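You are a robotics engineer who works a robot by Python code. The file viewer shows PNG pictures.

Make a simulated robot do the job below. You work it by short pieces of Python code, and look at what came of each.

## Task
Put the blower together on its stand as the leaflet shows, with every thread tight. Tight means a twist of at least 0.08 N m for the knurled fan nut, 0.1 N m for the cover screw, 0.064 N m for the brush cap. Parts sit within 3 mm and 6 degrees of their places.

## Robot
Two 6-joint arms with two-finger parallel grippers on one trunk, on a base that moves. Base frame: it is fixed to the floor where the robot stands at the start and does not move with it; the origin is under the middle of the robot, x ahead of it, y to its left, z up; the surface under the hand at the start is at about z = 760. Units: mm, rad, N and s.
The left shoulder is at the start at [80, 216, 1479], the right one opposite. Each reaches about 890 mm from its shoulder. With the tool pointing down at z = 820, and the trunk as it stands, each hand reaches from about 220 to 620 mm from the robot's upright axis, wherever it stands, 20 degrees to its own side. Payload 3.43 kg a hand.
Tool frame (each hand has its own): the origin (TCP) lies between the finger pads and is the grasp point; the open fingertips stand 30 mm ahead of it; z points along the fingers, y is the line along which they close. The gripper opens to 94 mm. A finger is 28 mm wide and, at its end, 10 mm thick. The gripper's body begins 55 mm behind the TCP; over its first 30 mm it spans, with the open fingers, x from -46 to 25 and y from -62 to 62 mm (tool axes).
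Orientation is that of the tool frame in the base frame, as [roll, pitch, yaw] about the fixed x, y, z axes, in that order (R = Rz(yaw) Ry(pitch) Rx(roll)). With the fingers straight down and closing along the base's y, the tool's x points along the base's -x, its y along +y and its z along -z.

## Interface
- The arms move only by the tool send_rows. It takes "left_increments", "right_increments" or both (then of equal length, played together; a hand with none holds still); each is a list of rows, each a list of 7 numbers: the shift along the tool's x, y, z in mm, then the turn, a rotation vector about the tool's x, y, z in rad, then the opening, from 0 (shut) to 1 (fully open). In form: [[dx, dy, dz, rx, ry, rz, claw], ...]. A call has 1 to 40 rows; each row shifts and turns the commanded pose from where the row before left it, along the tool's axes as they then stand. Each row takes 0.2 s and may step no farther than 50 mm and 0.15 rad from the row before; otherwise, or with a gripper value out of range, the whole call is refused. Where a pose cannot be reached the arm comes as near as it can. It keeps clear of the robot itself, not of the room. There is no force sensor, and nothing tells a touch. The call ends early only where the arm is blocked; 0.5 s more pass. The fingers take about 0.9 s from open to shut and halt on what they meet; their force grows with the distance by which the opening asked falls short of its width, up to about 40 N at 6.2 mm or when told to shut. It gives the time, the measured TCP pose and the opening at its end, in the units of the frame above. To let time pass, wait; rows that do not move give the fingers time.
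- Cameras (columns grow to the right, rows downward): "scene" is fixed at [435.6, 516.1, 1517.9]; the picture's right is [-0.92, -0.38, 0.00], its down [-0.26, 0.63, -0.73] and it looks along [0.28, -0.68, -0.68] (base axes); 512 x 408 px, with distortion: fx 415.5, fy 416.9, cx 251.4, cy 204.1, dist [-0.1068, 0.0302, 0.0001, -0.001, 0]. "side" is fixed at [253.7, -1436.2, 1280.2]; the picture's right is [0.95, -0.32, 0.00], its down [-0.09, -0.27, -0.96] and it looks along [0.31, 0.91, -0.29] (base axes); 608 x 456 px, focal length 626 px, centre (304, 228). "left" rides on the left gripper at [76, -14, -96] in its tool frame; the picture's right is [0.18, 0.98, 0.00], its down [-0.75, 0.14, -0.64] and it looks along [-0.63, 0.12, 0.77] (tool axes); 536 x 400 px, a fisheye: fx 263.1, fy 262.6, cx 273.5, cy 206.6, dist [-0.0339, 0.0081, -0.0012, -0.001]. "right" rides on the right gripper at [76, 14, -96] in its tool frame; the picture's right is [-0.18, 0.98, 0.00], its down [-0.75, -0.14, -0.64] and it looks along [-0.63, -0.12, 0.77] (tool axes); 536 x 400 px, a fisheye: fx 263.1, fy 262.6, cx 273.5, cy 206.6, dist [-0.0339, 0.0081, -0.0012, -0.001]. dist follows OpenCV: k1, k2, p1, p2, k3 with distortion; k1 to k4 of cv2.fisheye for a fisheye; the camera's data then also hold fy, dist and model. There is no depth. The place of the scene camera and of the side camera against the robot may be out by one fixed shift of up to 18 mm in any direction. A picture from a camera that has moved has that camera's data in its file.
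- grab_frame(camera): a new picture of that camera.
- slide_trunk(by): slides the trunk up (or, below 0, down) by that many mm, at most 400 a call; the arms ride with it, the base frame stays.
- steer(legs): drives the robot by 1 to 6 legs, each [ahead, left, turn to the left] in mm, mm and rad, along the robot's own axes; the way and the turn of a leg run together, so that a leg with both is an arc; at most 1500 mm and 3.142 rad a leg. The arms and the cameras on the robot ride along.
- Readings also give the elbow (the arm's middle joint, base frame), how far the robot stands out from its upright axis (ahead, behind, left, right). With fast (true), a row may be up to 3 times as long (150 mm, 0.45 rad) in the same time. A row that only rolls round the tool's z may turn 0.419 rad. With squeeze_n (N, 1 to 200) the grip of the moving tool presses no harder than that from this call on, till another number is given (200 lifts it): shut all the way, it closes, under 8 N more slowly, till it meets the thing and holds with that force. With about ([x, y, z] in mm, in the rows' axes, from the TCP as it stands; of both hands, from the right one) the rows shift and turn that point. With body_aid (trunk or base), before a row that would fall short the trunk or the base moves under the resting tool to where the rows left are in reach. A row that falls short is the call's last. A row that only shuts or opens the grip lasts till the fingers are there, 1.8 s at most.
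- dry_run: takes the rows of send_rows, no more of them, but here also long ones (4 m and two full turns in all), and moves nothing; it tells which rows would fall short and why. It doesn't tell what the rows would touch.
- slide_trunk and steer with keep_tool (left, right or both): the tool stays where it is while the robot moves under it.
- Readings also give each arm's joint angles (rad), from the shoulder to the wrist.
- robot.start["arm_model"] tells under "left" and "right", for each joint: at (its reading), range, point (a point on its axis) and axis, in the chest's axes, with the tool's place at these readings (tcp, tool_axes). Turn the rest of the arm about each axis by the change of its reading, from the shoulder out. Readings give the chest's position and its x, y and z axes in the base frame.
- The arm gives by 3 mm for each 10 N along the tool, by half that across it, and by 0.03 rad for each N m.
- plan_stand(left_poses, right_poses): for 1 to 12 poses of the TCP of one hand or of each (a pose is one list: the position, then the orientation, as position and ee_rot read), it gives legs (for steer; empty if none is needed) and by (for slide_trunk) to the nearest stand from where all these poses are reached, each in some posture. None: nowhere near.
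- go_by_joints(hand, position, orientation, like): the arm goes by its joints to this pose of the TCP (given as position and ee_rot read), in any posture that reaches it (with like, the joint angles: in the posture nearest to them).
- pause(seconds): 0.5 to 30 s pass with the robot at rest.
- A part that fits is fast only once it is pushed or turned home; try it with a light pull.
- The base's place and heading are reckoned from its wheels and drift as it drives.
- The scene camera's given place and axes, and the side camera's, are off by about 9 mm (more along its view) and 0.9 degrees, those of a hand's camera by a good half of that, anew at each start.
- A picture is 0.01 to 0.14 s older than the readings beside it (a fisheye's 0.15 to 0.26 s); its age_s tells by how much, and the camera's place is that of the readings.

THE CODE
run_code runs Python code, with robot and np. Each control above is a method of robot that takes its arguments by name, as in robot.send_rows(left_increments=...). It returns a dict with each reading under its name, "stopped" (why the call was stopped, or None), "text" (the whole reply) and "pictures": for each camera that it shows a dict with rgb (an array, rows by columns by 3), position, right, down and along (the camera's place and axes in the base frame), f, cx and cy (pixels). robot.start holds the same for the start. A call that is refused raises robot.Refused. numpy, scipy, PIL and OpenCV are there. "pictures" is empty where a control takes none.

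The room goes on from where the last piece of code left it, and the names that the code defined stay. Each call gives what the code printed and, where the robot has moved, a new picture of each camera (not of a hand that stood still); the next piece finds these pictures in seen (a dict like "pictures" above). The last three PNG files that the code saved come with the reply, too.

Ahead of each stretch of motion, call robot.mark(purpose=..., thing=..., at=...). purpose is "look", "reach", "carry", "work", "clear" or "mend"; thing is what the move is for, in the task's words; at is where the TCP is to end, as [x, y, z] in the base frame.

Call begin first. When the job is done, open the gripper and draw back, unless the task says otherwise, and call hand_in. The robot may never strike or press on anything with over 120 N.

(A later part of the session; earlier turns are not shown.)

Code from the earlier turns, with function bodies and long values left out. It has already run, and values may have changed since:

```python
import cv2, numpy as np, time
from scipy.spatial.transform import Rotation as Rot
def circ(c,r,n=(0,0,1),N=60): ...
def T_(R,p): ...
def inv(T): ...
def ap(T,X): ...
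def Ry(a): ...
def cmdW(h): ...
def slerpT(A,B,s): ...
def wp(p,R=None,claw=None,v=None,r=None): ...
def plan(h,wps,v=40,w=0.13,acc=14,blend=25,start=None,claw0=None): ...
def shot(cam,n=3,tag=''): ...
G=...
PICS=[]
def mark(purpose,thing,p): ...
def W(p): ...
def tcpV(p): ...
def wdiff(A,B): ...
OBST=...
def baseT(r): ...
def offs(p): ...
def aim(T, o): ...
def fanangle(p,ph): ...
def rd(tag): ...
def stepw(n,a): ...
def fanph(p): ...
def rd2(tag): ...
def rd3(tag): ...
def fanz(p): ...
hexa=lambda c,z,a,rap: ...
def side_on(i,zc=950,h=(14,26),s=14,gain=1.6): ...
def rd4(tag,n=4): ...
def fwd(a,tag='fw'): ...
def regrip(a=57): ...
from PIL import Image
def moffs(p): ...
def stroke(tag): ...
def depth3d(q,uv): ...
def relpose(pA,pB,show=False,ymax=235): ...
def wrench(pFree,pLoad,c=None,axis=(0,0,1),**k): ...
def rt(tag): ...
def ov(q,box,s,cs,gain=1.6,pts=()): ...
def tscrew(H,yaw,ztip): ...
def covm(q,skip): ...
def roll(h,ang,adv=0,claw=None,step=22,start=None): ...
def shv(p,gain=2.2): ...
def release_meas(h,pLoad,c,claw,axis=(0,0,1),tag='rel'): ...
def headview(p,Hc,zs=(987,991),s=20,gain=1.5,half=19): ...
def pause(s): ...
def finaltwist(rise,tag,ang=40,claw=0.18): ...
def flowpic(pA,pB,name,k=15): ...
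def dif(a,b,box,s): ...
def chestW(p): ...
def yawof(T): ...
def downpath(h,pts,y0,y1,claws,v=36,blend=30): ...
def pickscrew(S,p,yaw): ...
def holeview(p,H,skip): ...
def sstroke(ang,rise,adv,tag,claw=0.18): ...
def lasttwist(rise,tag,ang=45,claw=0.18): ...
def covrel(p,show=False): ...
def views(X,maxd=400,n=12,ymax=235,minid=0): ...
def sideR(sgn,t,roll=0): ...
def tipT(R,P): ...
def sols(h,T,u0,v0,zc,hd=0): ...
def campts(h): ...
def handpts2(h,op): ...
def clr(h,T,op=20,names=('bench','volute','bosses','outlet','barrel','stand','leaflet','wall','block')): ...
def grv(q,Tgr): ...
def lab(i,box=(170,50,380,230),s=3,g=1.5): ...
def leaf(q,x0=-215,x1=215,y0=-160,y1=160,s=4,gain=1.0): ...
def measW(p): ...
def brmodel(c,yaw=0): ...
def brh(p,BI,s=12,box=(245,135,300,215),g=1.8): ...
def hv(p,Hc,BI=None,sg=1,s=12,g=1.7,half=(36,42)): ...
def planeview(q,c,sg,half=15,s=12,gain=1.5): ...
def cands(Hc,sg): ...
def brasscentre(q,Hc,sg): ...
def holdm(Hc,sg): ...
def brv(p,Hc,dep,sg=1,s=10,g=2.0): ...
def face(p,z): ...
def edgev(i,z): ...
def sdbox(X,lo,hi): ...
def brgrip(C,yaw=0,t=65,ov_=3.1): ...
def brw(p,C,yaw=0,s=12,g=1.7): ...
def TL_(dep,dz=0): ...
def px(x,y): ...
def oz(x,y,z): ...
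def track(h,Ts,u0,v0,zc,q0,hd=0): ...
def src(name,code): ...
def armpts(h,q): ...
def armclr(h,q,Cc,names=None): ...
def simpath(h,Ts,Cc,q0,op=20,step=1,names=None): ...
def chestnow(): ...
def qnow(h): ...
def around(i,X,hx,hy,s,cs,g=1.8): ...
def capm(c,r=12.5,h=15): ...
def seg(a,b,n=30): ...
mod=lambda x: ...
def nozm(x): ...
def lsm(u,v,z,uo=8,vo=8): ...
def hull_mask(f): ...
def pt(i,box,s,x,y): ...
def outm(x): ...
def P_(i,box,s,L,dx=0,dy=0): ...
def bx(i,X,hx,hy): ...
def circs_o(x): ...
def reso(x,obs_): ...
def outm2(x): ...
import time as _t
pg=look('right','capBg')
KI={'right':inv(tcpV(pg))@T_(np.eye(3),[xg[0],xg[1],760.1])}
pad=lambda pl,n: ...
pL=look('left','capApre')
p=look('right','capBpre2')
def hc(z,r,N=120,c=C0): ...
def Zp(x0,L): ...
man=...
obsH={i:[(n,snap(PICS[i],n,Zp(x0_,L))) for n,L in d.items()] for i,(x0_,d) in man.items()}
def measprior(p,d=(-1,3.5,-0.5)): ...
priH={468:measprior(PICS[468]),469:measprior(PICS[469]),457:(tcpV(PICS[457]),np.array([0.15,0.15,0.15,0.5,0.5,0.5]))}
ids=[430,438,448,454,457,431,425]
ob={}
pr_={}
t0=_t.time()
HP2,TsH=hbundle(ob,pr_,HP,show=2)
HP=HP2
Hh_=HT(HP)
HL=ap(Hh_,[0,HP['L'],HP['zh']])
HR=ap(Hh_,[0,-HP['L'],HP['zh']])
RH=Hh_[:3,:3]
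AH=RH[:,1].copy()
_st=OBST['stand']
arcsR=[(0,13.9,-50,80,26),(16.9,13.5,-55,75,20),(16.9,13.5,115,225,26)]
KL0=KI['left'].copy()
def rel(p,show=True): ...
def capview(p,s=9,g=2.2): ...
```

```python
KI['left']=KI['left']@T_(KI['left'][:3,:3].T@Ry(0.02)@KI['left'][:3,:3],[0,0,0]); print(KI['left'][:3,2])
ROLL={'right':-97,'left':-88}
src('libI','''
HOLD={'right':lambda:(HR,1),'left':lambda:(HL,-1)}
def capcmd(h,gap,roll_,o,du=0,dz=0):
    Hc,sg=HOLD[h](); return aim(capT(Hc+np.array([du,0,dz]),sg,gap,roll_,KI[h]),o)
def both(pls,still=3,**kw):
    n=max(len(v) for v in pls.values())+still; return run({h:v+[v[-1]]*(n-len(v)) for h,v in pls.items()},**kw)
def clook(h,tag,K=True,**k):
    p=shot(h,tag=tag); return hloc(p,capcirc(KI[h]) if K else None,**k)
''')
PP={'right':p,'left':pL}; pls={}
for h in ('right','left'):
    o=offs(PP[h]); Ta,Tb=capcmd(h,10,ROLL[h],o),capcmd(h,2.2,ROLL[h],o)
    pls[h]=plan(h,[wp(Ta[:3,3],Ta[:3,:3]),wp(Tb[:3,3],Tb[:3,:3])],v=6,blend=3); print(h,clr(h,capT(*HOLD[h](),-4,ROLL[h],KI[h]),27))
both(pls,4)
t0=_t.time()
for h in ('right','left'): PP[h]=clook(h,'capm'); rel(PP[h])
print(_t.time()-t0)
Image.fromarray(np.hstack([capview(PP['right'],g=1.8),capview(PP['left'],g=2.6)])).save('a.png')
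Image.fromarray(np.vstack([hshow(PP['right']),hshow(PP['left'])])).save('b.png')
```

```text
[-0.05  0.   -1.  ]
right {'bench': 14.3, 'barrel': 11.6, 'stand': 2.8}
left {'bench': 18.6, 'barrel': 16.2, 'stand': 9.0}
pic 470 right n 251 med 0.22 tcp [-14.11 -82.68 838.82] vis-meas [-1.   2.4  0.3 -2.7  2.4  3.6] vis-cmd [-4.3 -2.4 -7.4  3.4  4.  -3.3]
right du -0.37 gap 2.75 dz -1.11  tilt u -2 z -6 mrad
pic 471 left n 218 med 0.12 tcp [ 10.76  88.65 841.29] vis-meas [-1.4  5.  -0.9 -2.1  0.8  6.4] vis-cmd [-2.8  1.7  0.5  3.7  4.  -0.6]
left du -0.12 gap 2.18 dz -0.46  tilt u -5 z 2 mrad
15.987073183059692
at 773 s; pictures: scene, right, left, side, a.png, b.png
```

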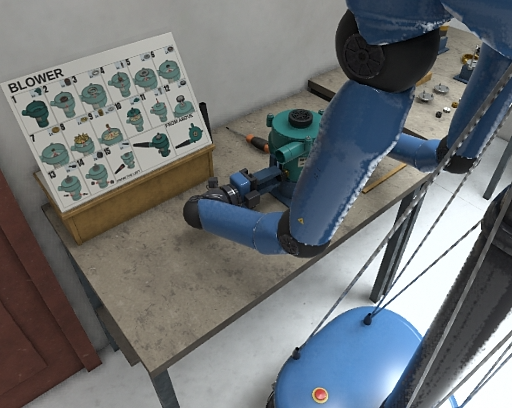

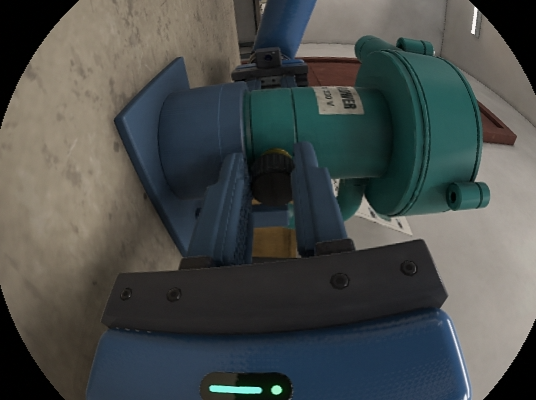

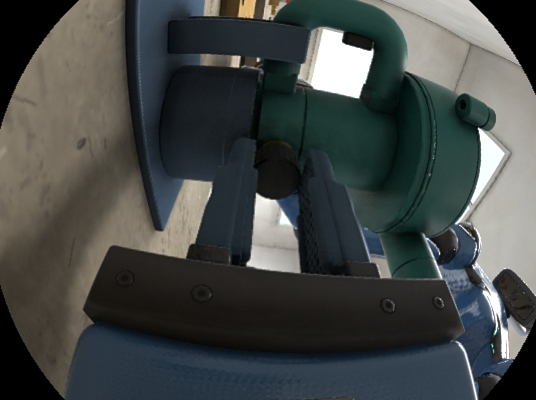

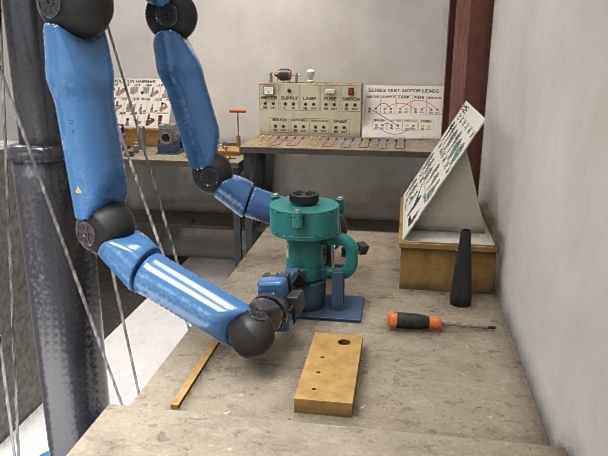

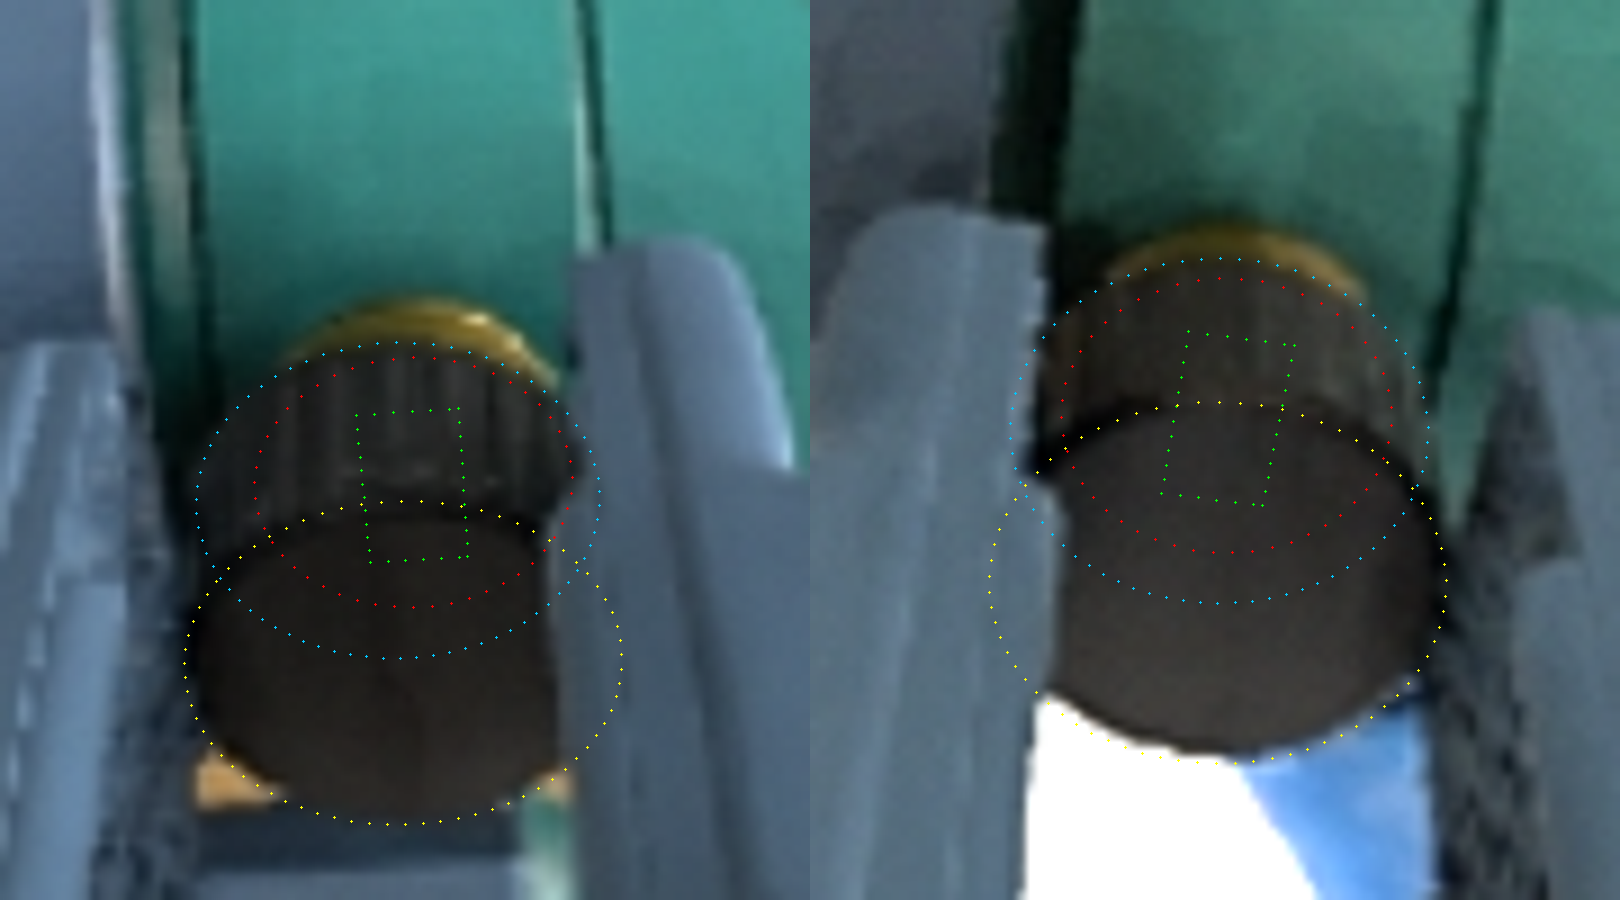

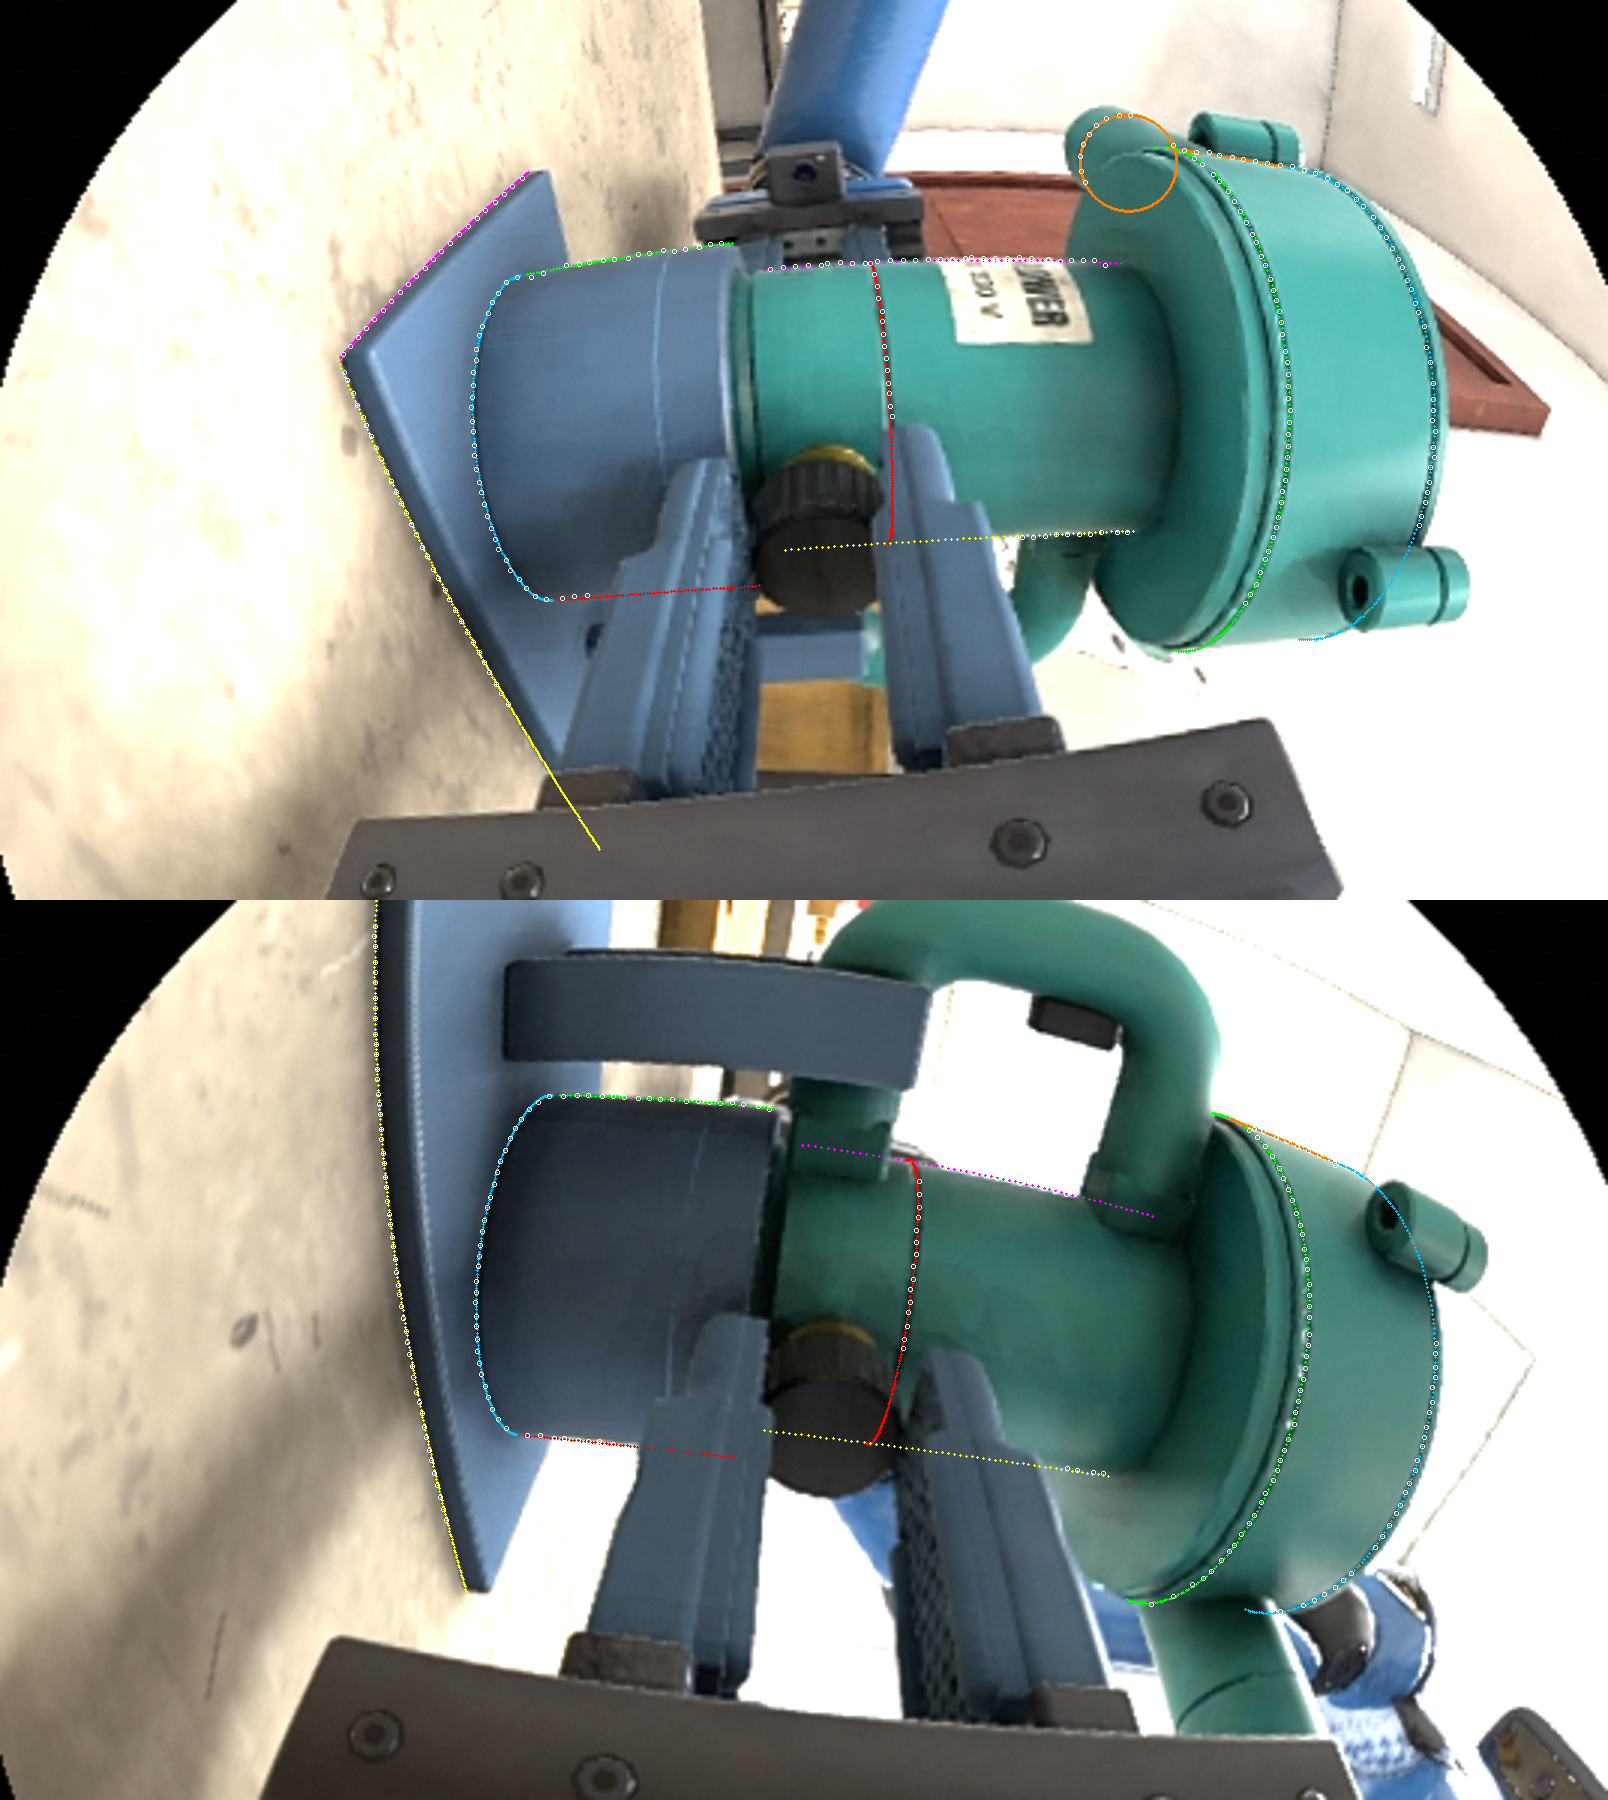

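```python
src('libJ','''
def nudge(h,du=0,dadv=0,dz=0,n=1,claw=None):
    Hc,sg=HOLD[h](); Tc=cmdW(h); c=G['claw'][h] if claw is None else claw
    return [(T_(Tc[:3,:3],Tc[:3,3]+RH@np.array([du,0,dz])+sg*AH*dadv*(k+1)/n),c) for k in range(n)]
''')
print(G['claw'])
both({'right':nudge('right',0.3,2.3,0.95,3),'left':nudge('left',0.1,1.7,0.4,3)},4)
for h in ('right','left'): PP[h]=clook(h,'capm2',wins=(2,1)); rel(PP[h])
```

```text
{'left': np.float64(0.0), 'right': np.float64(0.0)}
pic 472 right n 246 med 0.19 tcp [-13.61 -80.78 839.86] vis-meas [-0.8  3.8 -0.2 -2.1  2.6  5. ] vis-cmd [-4.2 -2.8 -7.3  3.9  4.2 -1.8]
right du 0.03 gap 0.82 dz -0.05  tilt u -1 z -7 mrad
pic 473 left n 219 med 0.11 tcp [ 10.53  86.49 841.87] vis-meas [-1.9  4.3 -1.1 -1.1  0.9  6.8] vis-cmd [-3.1  1.2  0.7  4.7  4.1 -0.3]
left du -0.29 gap 0.02 dz 0.08  tilt u -5 z 3 mrad
at 774 s; pictures: scene, side
```

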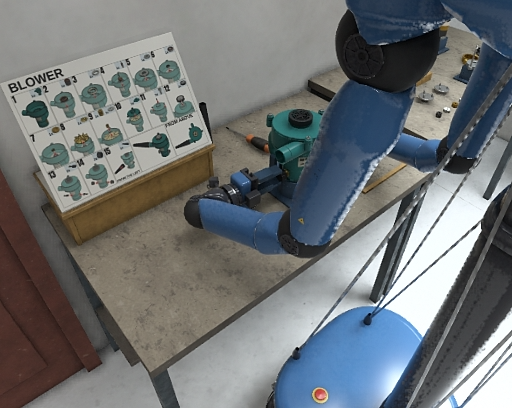

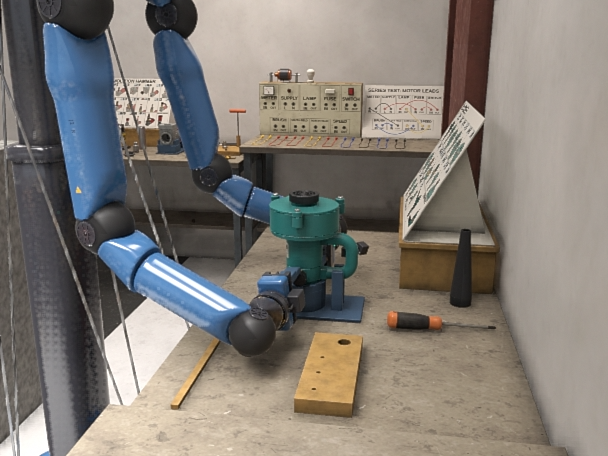

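```python
mark('work','brush caps',capT(HR,1,-4,-97,KI['right'])[:3,3])
both({'right':nudge('right',0,4.0,0,4),'left':nudge('left',0.2,3.2,0,4)},4)
for h in ('right','left'): PP[h]=clook(h,'capon',wins=(2,1)); rel(PP[h])
Image.fromarray(np.hstack([capview(PP['right'],g=1.8),capview(PP['left'],g=2.6)])).save('a.png')
```

```text
pic 474 right n 251 med 0.19 tcp [-12.9  -77.28 839.9 ] vis-meas [-0.1  3.6 -1.1 -2.1  3.9  7.7] vis-cmd [-3.5 -3.3 -7.3  0.7  3.8 -4.5]
right du 0.78 gap -2.67 dz -0.13  tilt u -4 z -4 mrad
pic 475 left n 177 med 0.15 tcp [  9.99  83.65 841.77] vis-meas [-0.9  3.3 -1.5 -0.8 -0.2  7.5] vis-cmd [-3.8  1.6  0.6  5.   3.   0.5]
left du -0.74 gap -2.84 dz -0.04  tilt u -6 z 3 mrad
at 776 s; pictures: scene, side, a.png
```

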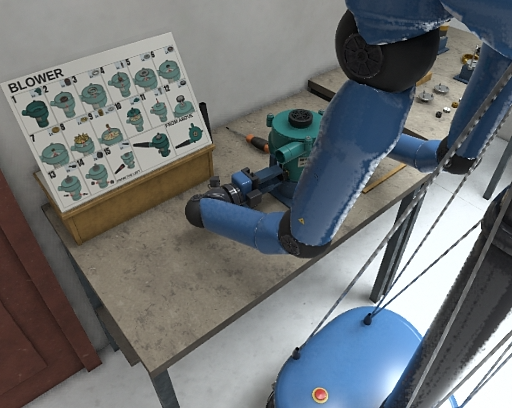

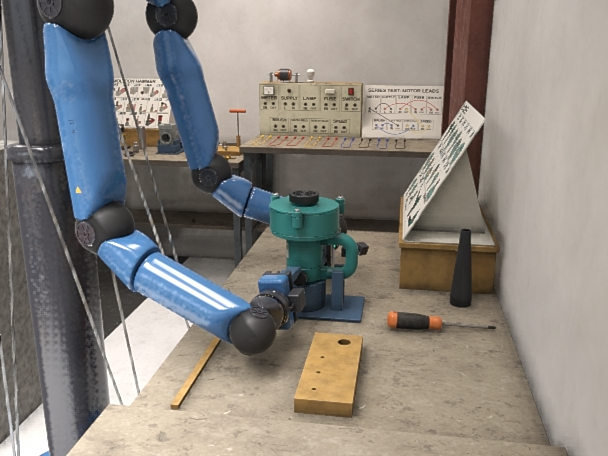

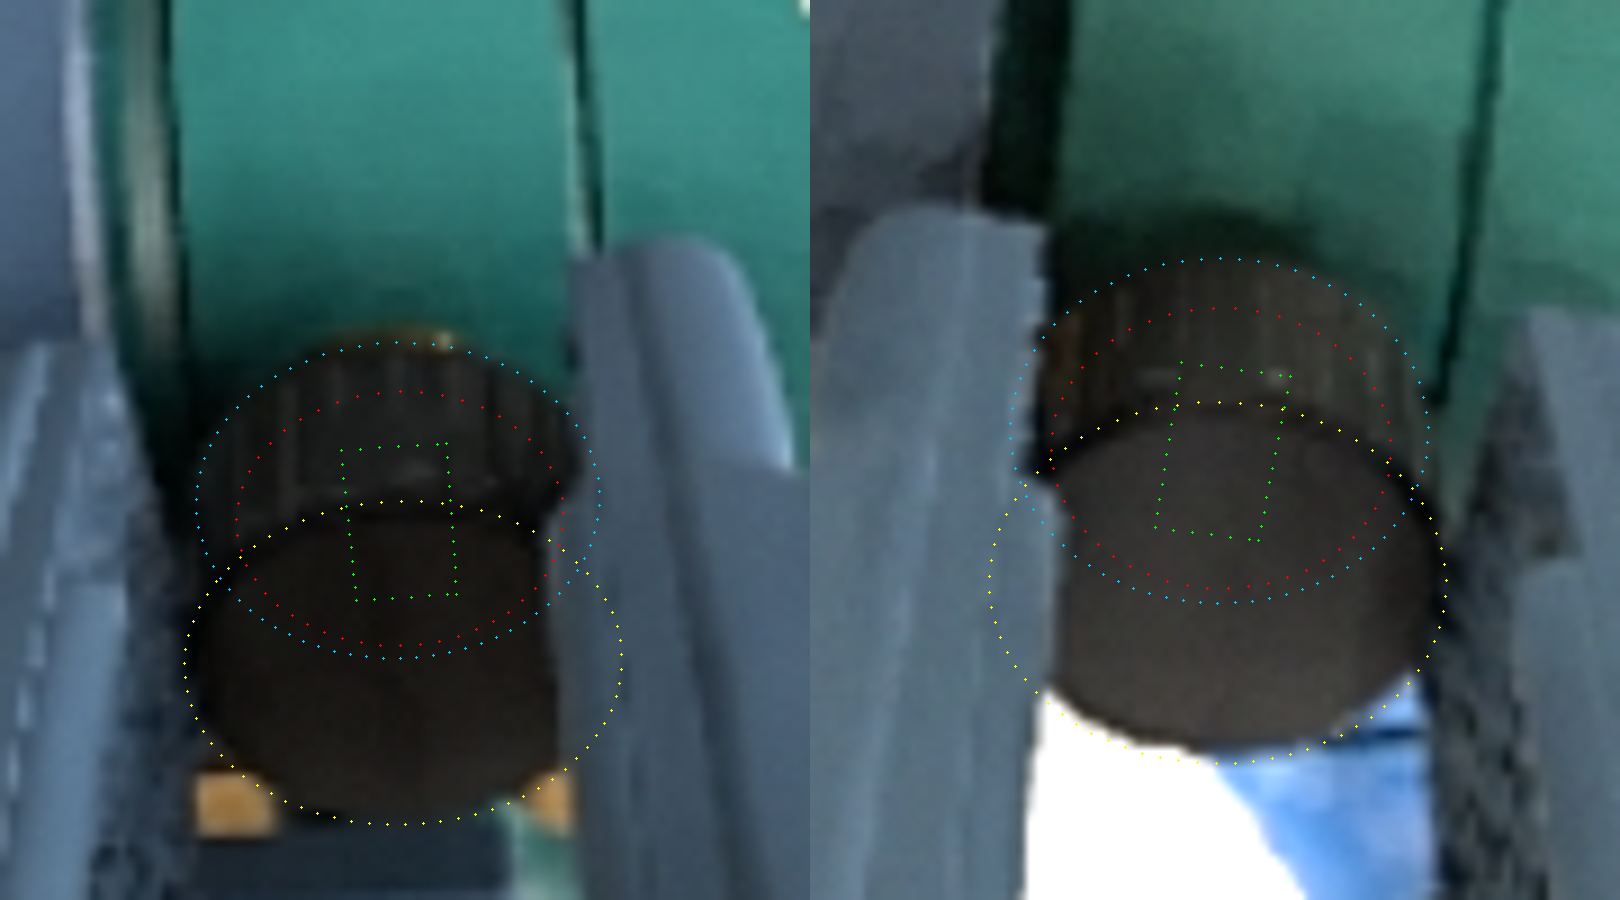

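```python
for h in ('right','left'): KI[h]=T_(np.eye(3),[0.55,0,0])@KI[h]
both({'right':nudge('right',0.3,1.5,0,2),'left':nudge('left',-0.3,1.5,0,2)},4)
P0s=dict(PP)
for h in ('right','left'): PP[h]=clook(h,'capon2',wins=(2,1)); rel(PP[h])
Image.fromarray(np.hstack([capview(PP['right'],g=1.8),capview(PP['left'],g=2.6)])).save('a.png')
```

```text
pic 476 right n 252 med 0.19 tcp [-12.97 -77.27 840.06] vis-meas [-0.3  3.6 -0.9 -2.1  6.4  4.7] vis-cmd [-3.9 -4.8 -7.1 -2.5  4.7 -5.9]
right du 0.22 gap -2.72 dz -0.17  tilt u -5 z -1 mrad
pic 477 left n 156 med 0.14 tcp [  9.67  83.58 841.62] vis-meas [-1.1  3.2 -1.6 -5.   1.2  6.4] vis-cmd [-3.8  3.   0.5  0.8  4.4 -0.7]
left du -0.56 gap -2.93 dz 0.02  tilt u -5 z -1 mrad
at 777 s; pictures: scene, side, a.png
```

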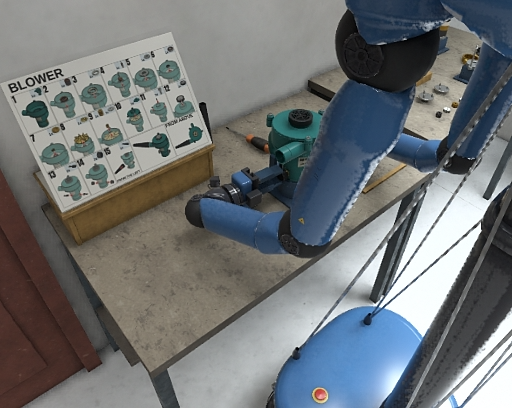

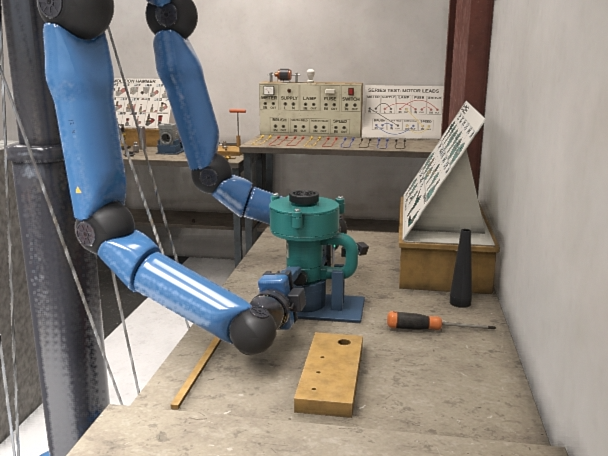

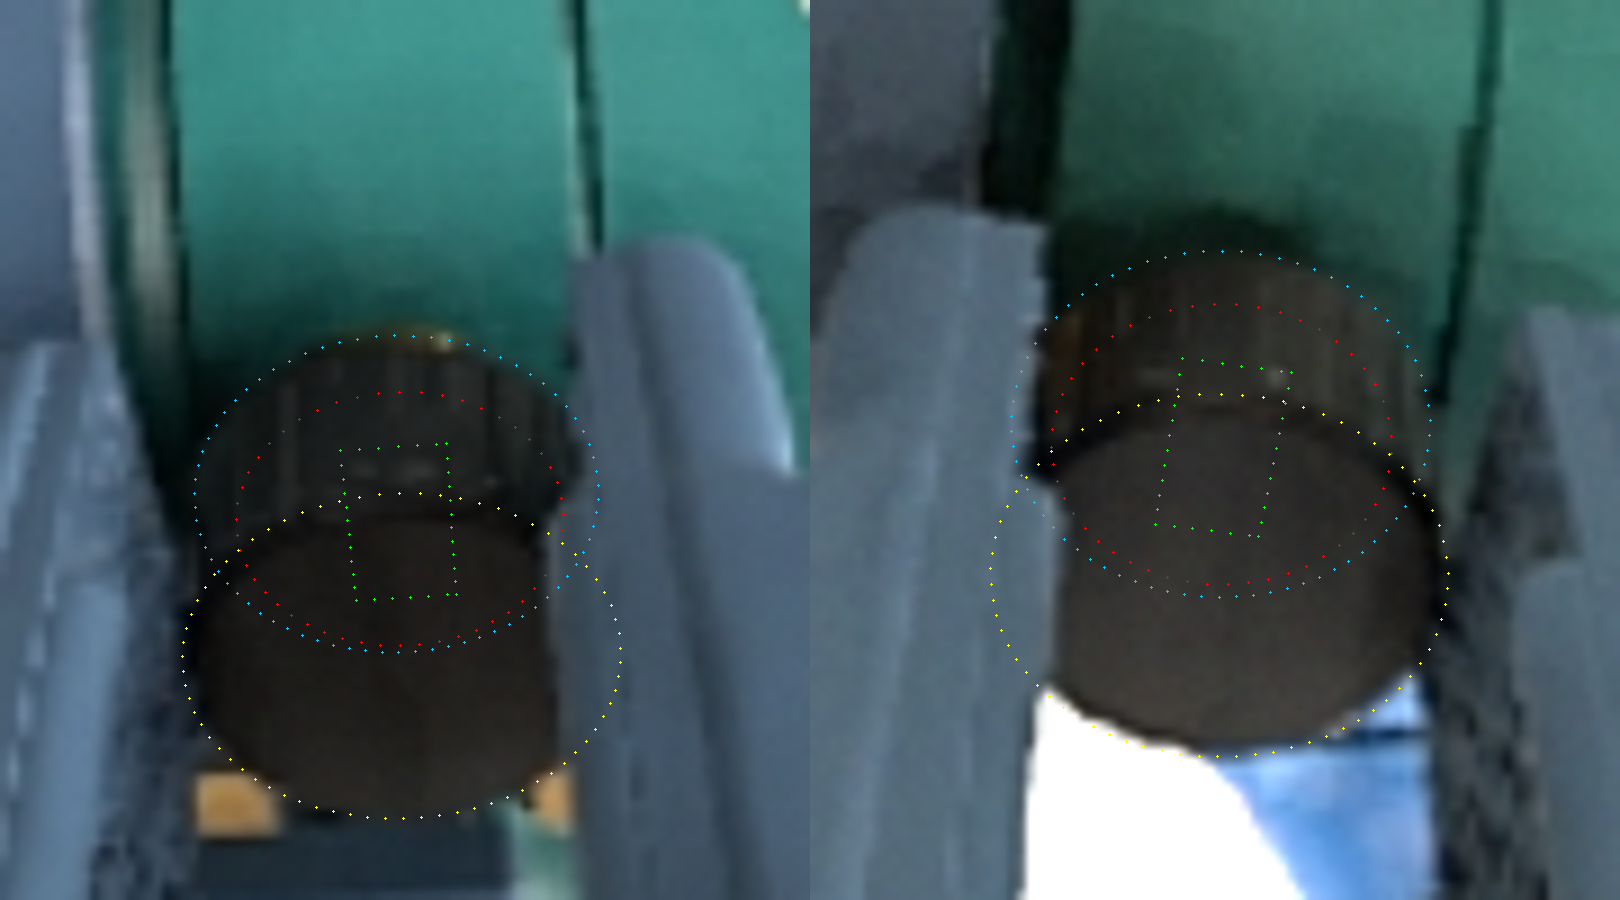

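```python
OF={'right':np.array([-4.1,-2.8,-7.25,3,4,-3.]),'left':np.array([-3.4,1.3,0.6,4,4,-0.3])}
def cmdrel(h):
    Hc,sg=HOLD[h](); o=OF[h]; Tc=cmdW(h); T=T_(Rot.from_rotvec(o[3:]*1e-3).as_matrix()@Tc[:3,:3],Tc[:3,3]+o[:3])@KI[h]; d=RH.T@(T[:3,3]-Hc); return np.array([d[0],-sg*d[1],d[2]])
print([cmdrel(h) for h in ('right','left')])
def arcplan(h,r0,r1,g0,g1,step=7.8):
    n=int(np.ceil(abs(r1-r0)/step)); return [(capcmd(h,g0+(g1-g0)*(k+1)/n,r0+(r1-r0)*(k+1)/n,OF[h]),0.0) for k in range(n)]
pls={'right':arcplan('right',-97,-10,-4.6,-4.8),'left':arcplan('left',-88,5,-4.6,-4.8)}
for h in pls: print(h,wdiff(pls[h][0][0],cmdW(h)).round(1),len(pls[h]),[clr(h,capT(*HOLD[h](),-3.3,r_,KI[h]),27) for r_ in (-80,-50,0)])
both(pls,4); ROLL={'right':-10,'left':5}
for h in ('right','left'): PP[h]=clook(h,'capq',wins=(3,1.5,1)); rel(PP[h])
print(G['r']['right_grip_width'],G['r']['left_grip_width'])
Image.fromarray(np.hstack([capview(PP['right'],g=1.8),capview(PP['left'],g=2.6)])).save('a.png')
```

```text
[array([-0.09, -4.74, -0.05]), array([-0.15, -4.64,  0.01])]
right [  0.1  -0.2   1.8  -3.9 123.5   1.9] 12 [{'bench': 19.1, 'barrel': 12.1, 'stand': 4.1}, {'barrel': 10.4, 'stand': 5.2}, {'barrel': 12.3, 'stand': 14.2}]
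left [   0.3   -0.     1.    -4.2 -135.9   -4.4] 12 [{'bench': 17.6, 'barrel': 16.8, 'stand': 9.9}, {'bench': 24.6, 'barrel': 16.0, 'stand': 10.5}, {'barrel': 17.7, 'stand': 15.8}]
pic 478 right n 130 med 0.18 tcp [ -3.44 -77.03 853.23] vis-meas [-1.6  4.6 -1.3 -2.   0.   4.7] vis-cmd [-4.4 -4.4 -7.6 -3.5 -3.  -5.2]
right du -0.07 gap -3.12 dz -0.55  tilt u -2 z 6 mrad
pic 479 left n 120 med 0.31 tcp [  2.11  84.22 849.51] vis-meas [-1.2  4.3 -0.8 -7.7 -2.3 -1.2] vis-cmd [-2.8  3.7  0.2  2.5  2.2 -8.5]
left du 0.17 gap -2.42 dz -0.34  tilt u 8 z -1 mrad
26.7 26.4
at 781 s; pictures: scene, right, left, side, a.png
```

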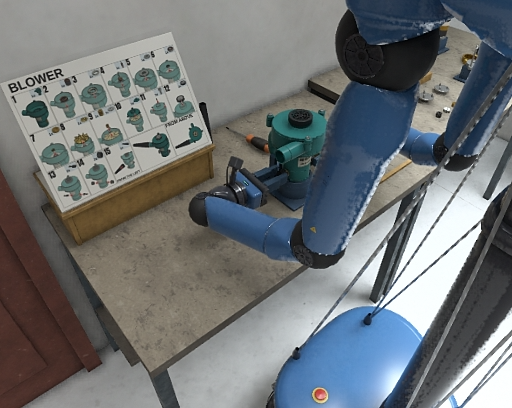

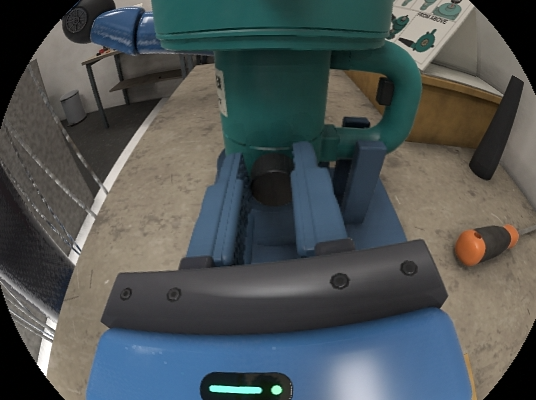

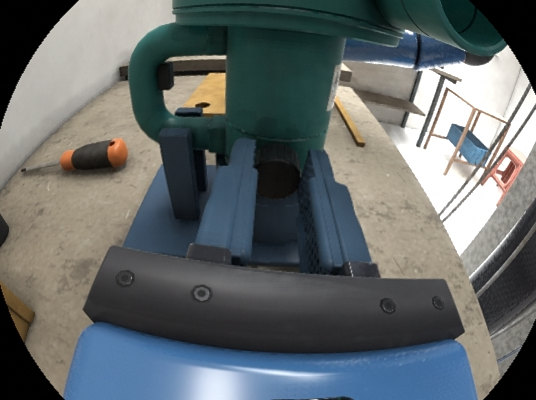

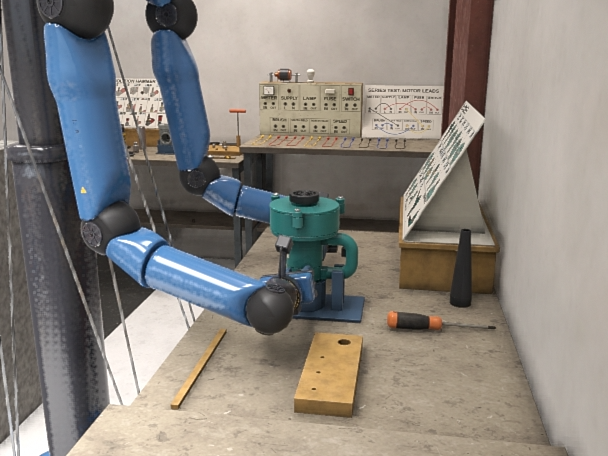

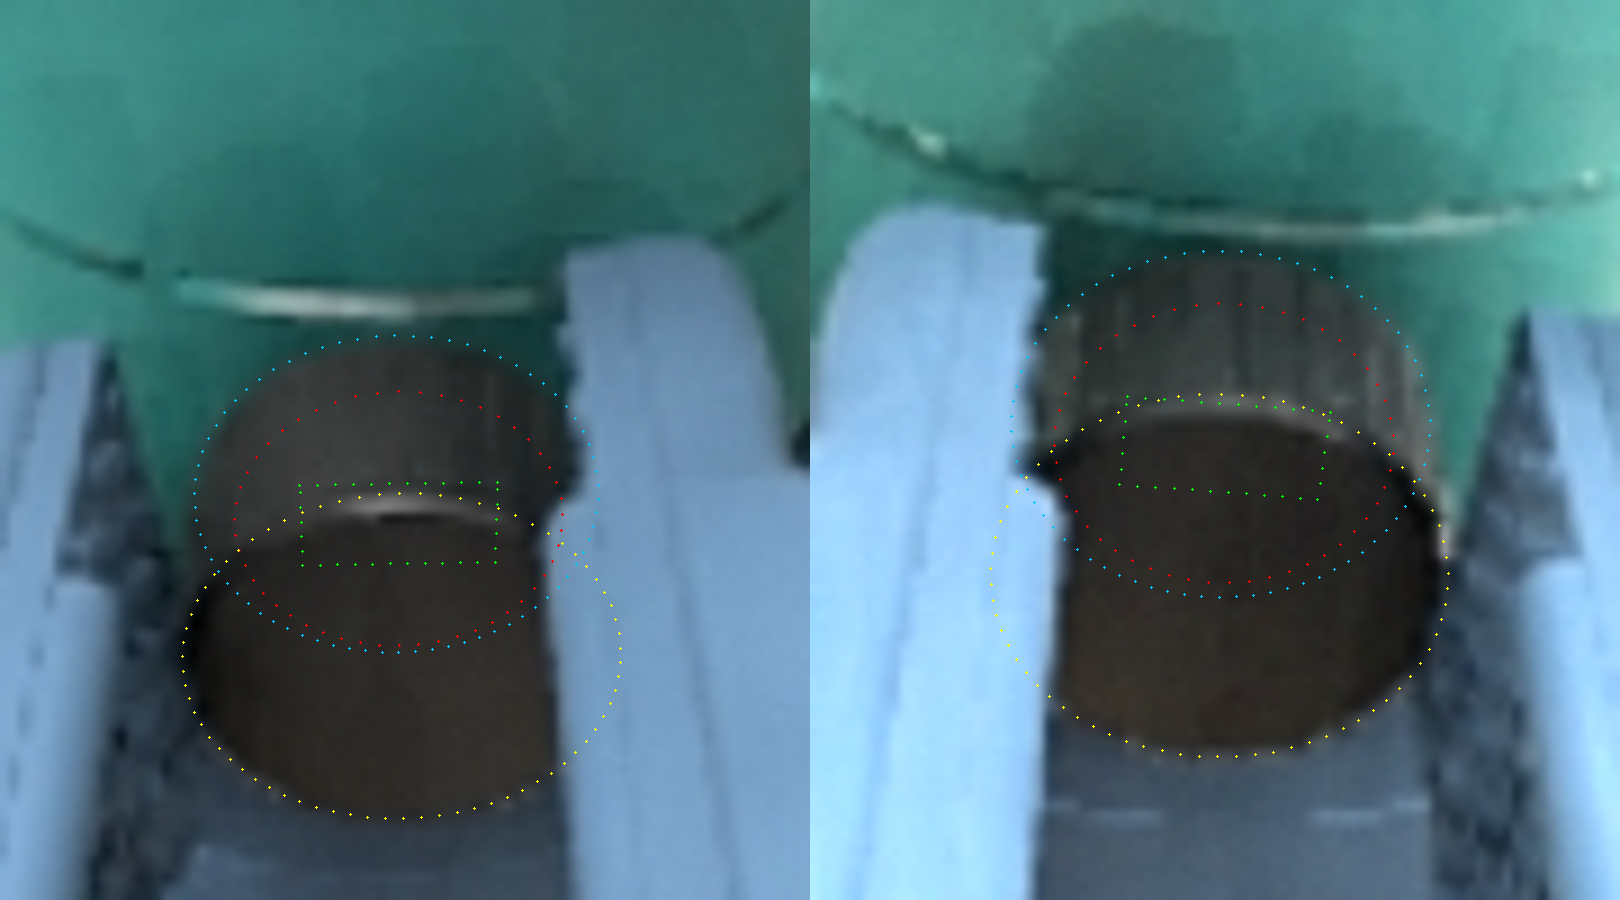

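```python
pls={'right':arcplan('right',-10,66,-4.8,-5.0),'left':arcplan('left',5,100,-4.8,-5.0)}
both(pls,4); ROLL={'right':66,'left':100}
for h in ('right','left'): PP[h]=clook(h,'caph',wins=(3,1.5,1)); rel(PP[h])
Pa=dict(PP)
both({h:nudge(h,0,-3.8,0,2) for h in ('right','left')},4)
for h in ('right','left'): PP[h]=clook(h,'cappull',wins=(2,1)); rel(PP[h])
Image.fromarray(np.hstack([capview(PP['right'],g=1.8),capview(PP['left'],g=2.6)])).save('a.png')
```

```text
pic 480 right n 219 med 0.15 tcp [ 10.26 -77.25 846.69] vis-meas [ 0.1  3.4 -0.7 -0.2  0.  10.3] vis-cmd [-3.8 -4.5 -7.2  0.1 -2.6  6.8]
right du 0.01 gap -3.13 dz -0.14  tilt u 10 z 3 mrad
pic 481 left n 257 med 0.29 tcp [ -6.05  83.04 840.06] vis-meas [-1.9  2.8 -0.5 -5.2 -1.2  9.2] vis-cmd [-3.3  2.6  0.3  2.2 -0.6  1.8]
left du 0.20 gap -3.72 dz -0.18  tilt u -2 z -2 mrad
pic 482 right n 215 med 0.18 tcp [ 10.28 -77.37 846.58] vis-meas [ 0.1  3.4 -0.7 -1.   0.5  9.6] vis-cmd [-3.7 -0.9 -7.3  1.1 -1.9  6.9]
right du 0.03 gap -3.01 dz -0.20  tilt u 10 z 2 mrad
pic 483 left n 214 med 0.24 tcp [ -5.79  83.6  839.98] vis-meas [-1.7  3.3 -0.6 -3.5 -2.4  4.2] vis-cmd [-3.1 -0.7  0.2  3.9 -1.8 -4.2]
left du 0.18 gap -3.21 dz -0.33  tilt u 4 z 0 mrad
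at 785 s; pictures: scene, right, left, side, a.png
```

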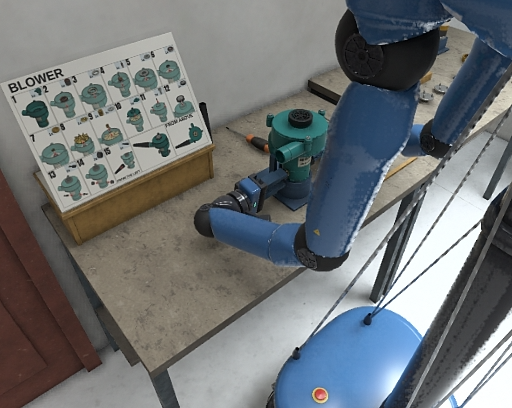

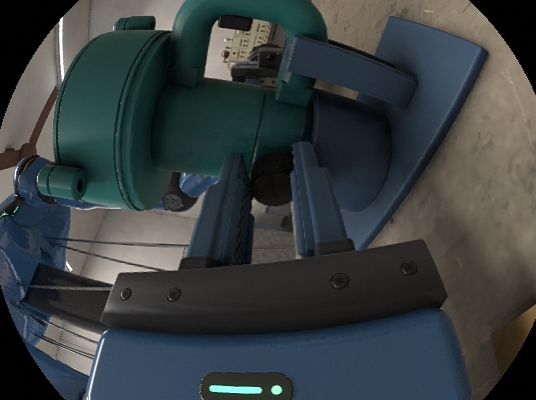

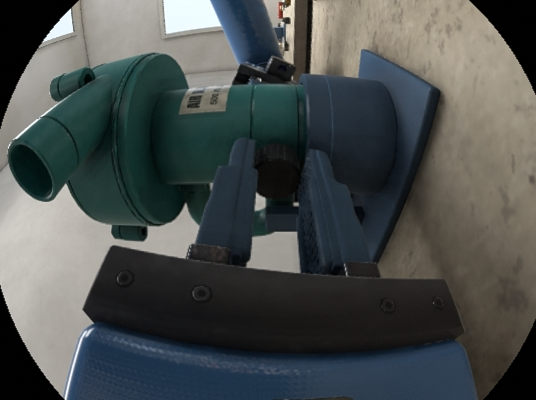

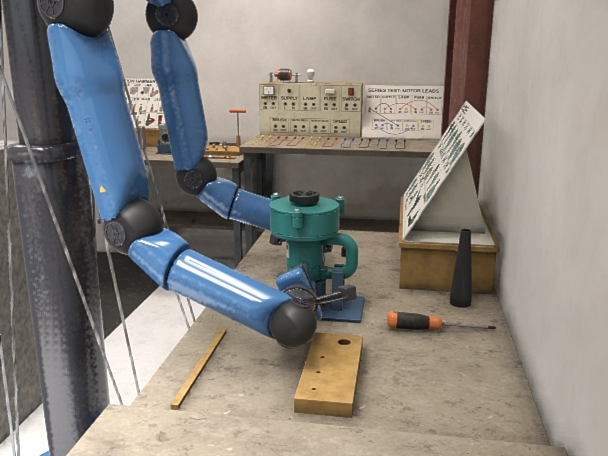

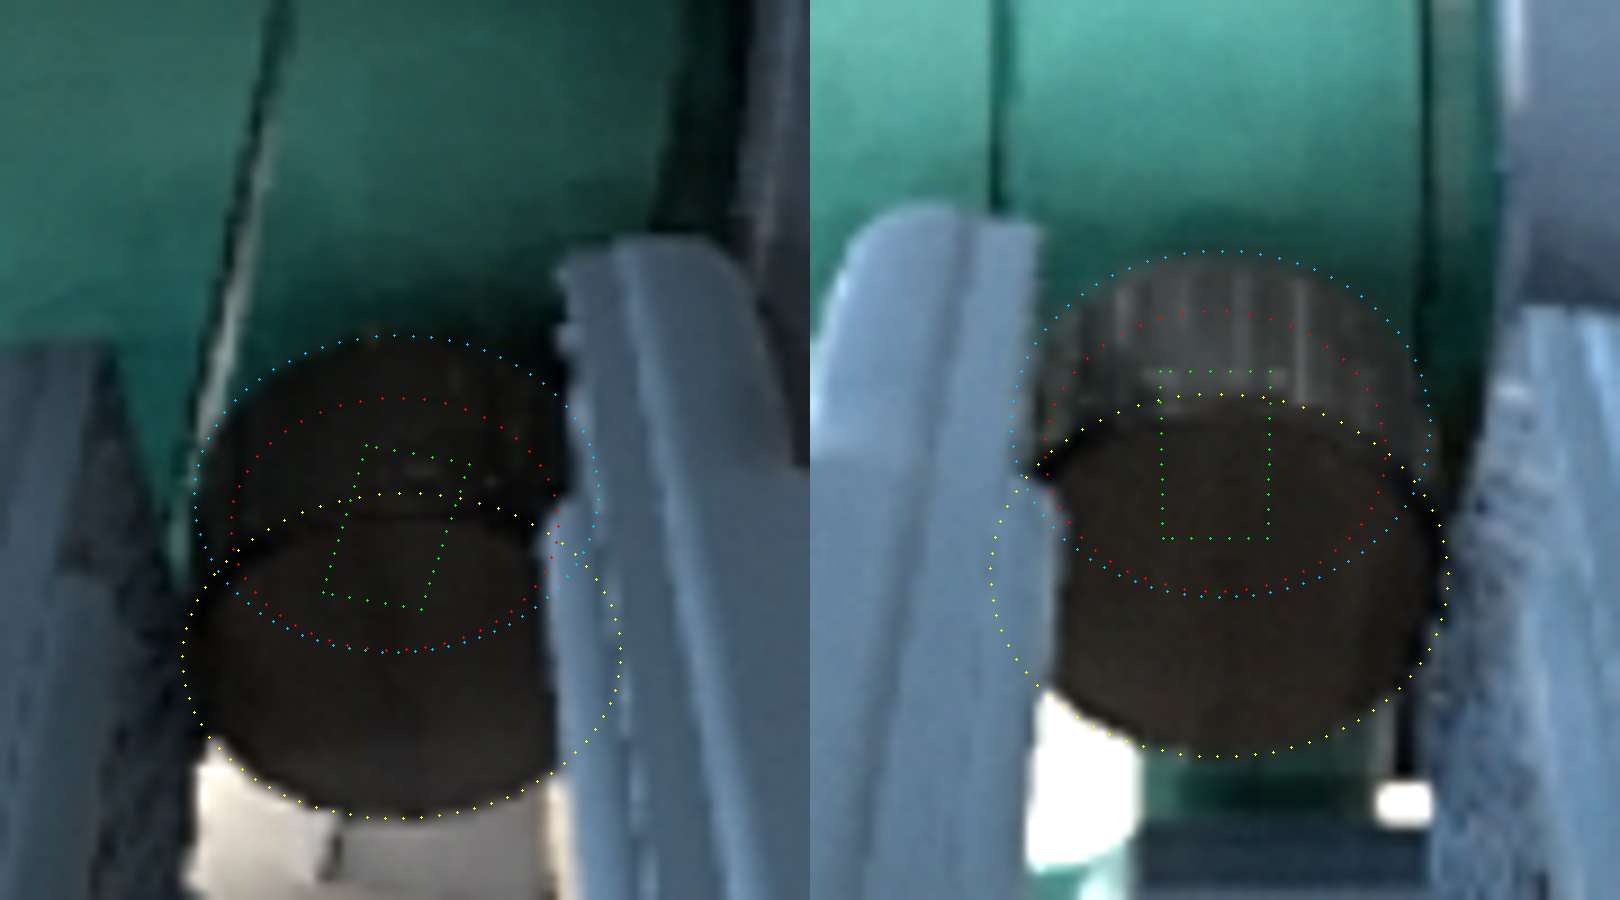

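```python
TIP={'right':4.8,'left':3.8}
def axT(h,roll_):
    Hc,sg=HOLD[h](); return T_(RH@sideR(sg,90,roll_),Hc-sg*AH*(TIP[h]+30))
def axcmd(h,roll_):
    T=axT(h,roll_); o=OF[h]; return aim(T,o)
for h,rs in (('right',(-108,-104,76,80,84)),('left',(-92,104,108))): print(h,[(r_,clr(h,axT(h,r_),37,lim=14)) for r_ in rs])
RNG={'right':(-104,78),'left':(-90,104)}
def rollrows(h,r0,r1,claw,step=22.5):
    n=int(np.ceil(abs(r1-r0)/step)); return [(axcmd(h,r0+(r1-r0)*(k+1)/n),claw) for k in range(n)]
OP=0.39
both({h:nudge(h,0,1.9,0,1,0.0)+[(nudge(h,0,1.9,0,1)[0][0],OP)] for h in ('right','left')},0)
pls={}
for h in ('right','left'):
    T0=cmdW(h); T1=axcmd(h,ROLL[h]-9); pls[h]=[(slerpT(T0,T1,0.5),OP),(T1,OP)]+rollrows(h,ROLL[h]-9,RNG[h][0],OP)
both(pls,4); ROLL={h:RNG[h][0] for h in RNG}
def capW(h,gap):
    Hc,sg=HOLD[h](); z=-sg*AH; x=np.cross([0,0,1.],z); x/=np.linalg.norm(x); return T_(np.c_[x,np.cross(z,x),z],Hc+z*gap)
def alook(h,tag,gap=-3.2,**k):
    p=shot(h,tag=tag); K=inv(axT(h,ROLL[h]))@capW(h,gap); hloc(p,capcirc(K),**k); print('   off axis',wdiff(tcpV(p),axT(h,ROLL[h])).round(2)); return p
def cview(p,gap,s=9,g=2.2): return ov(W(p),(230,105,320,205),s,capcirc(capW(p['cam'],gap)),gain=g)
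for h in ('right','left'): PP[h]=alook(h,'capback')
Image.fromarray(np.hstack([cview(PP['right'],-3.15,g=1.8),cview(PP['left'],-3.3,g=2.6)])).save('a.png')
```

```text
right [(-108, {'barrel': 11.1, 'stand': 2.3, 'block': 6.8}), (-104, {'barrel': 11.1, 'stand': 2.3, 'block': 6.6}), (76, {'barrel': 11.1, 'stand': 2.3, 'block': 6.6}), (80, {'barrel': 11.1, 'stand': 2.3, 'block': 9.4}), (84, {'barrel': 11.1, 'stand': 2.4, 'block': 13.4})]
left [(-92, {'barrel': 10.0, 'stand': 2.8}), (104, {'barrel': 10.0, 'stand': 2.8}), (108, {'barrel': 10.0, 'stand': 2.8})]
pic 484 right n 247 med 0.16 tcp [ -1.13 -75.91 841.4 ] vis-meas [-0.2  3.6 -2.1 -0.3  0.2  6.7] vis-cmd [-4.2 -2.3 -7.6  3.5 -2.2 -1.3]
   off axis [-0.09  0.48 -0.32  0.52 -6.24  1.67]
pic 485 left n 213 med 0.12 tcp [  1.91  76.85 841.88] vis-meas [-3.   4.3 -1.3 -4.   2.3  5.2] vis-cmd [-3.5  1.4  0.9  6.2 -1.6 -2.7]
   off axis [-0.05  0.12  0.29  2.2  -5.58 -2.42]
at 790 s; pictures: scene, right, left, side, a.png
```

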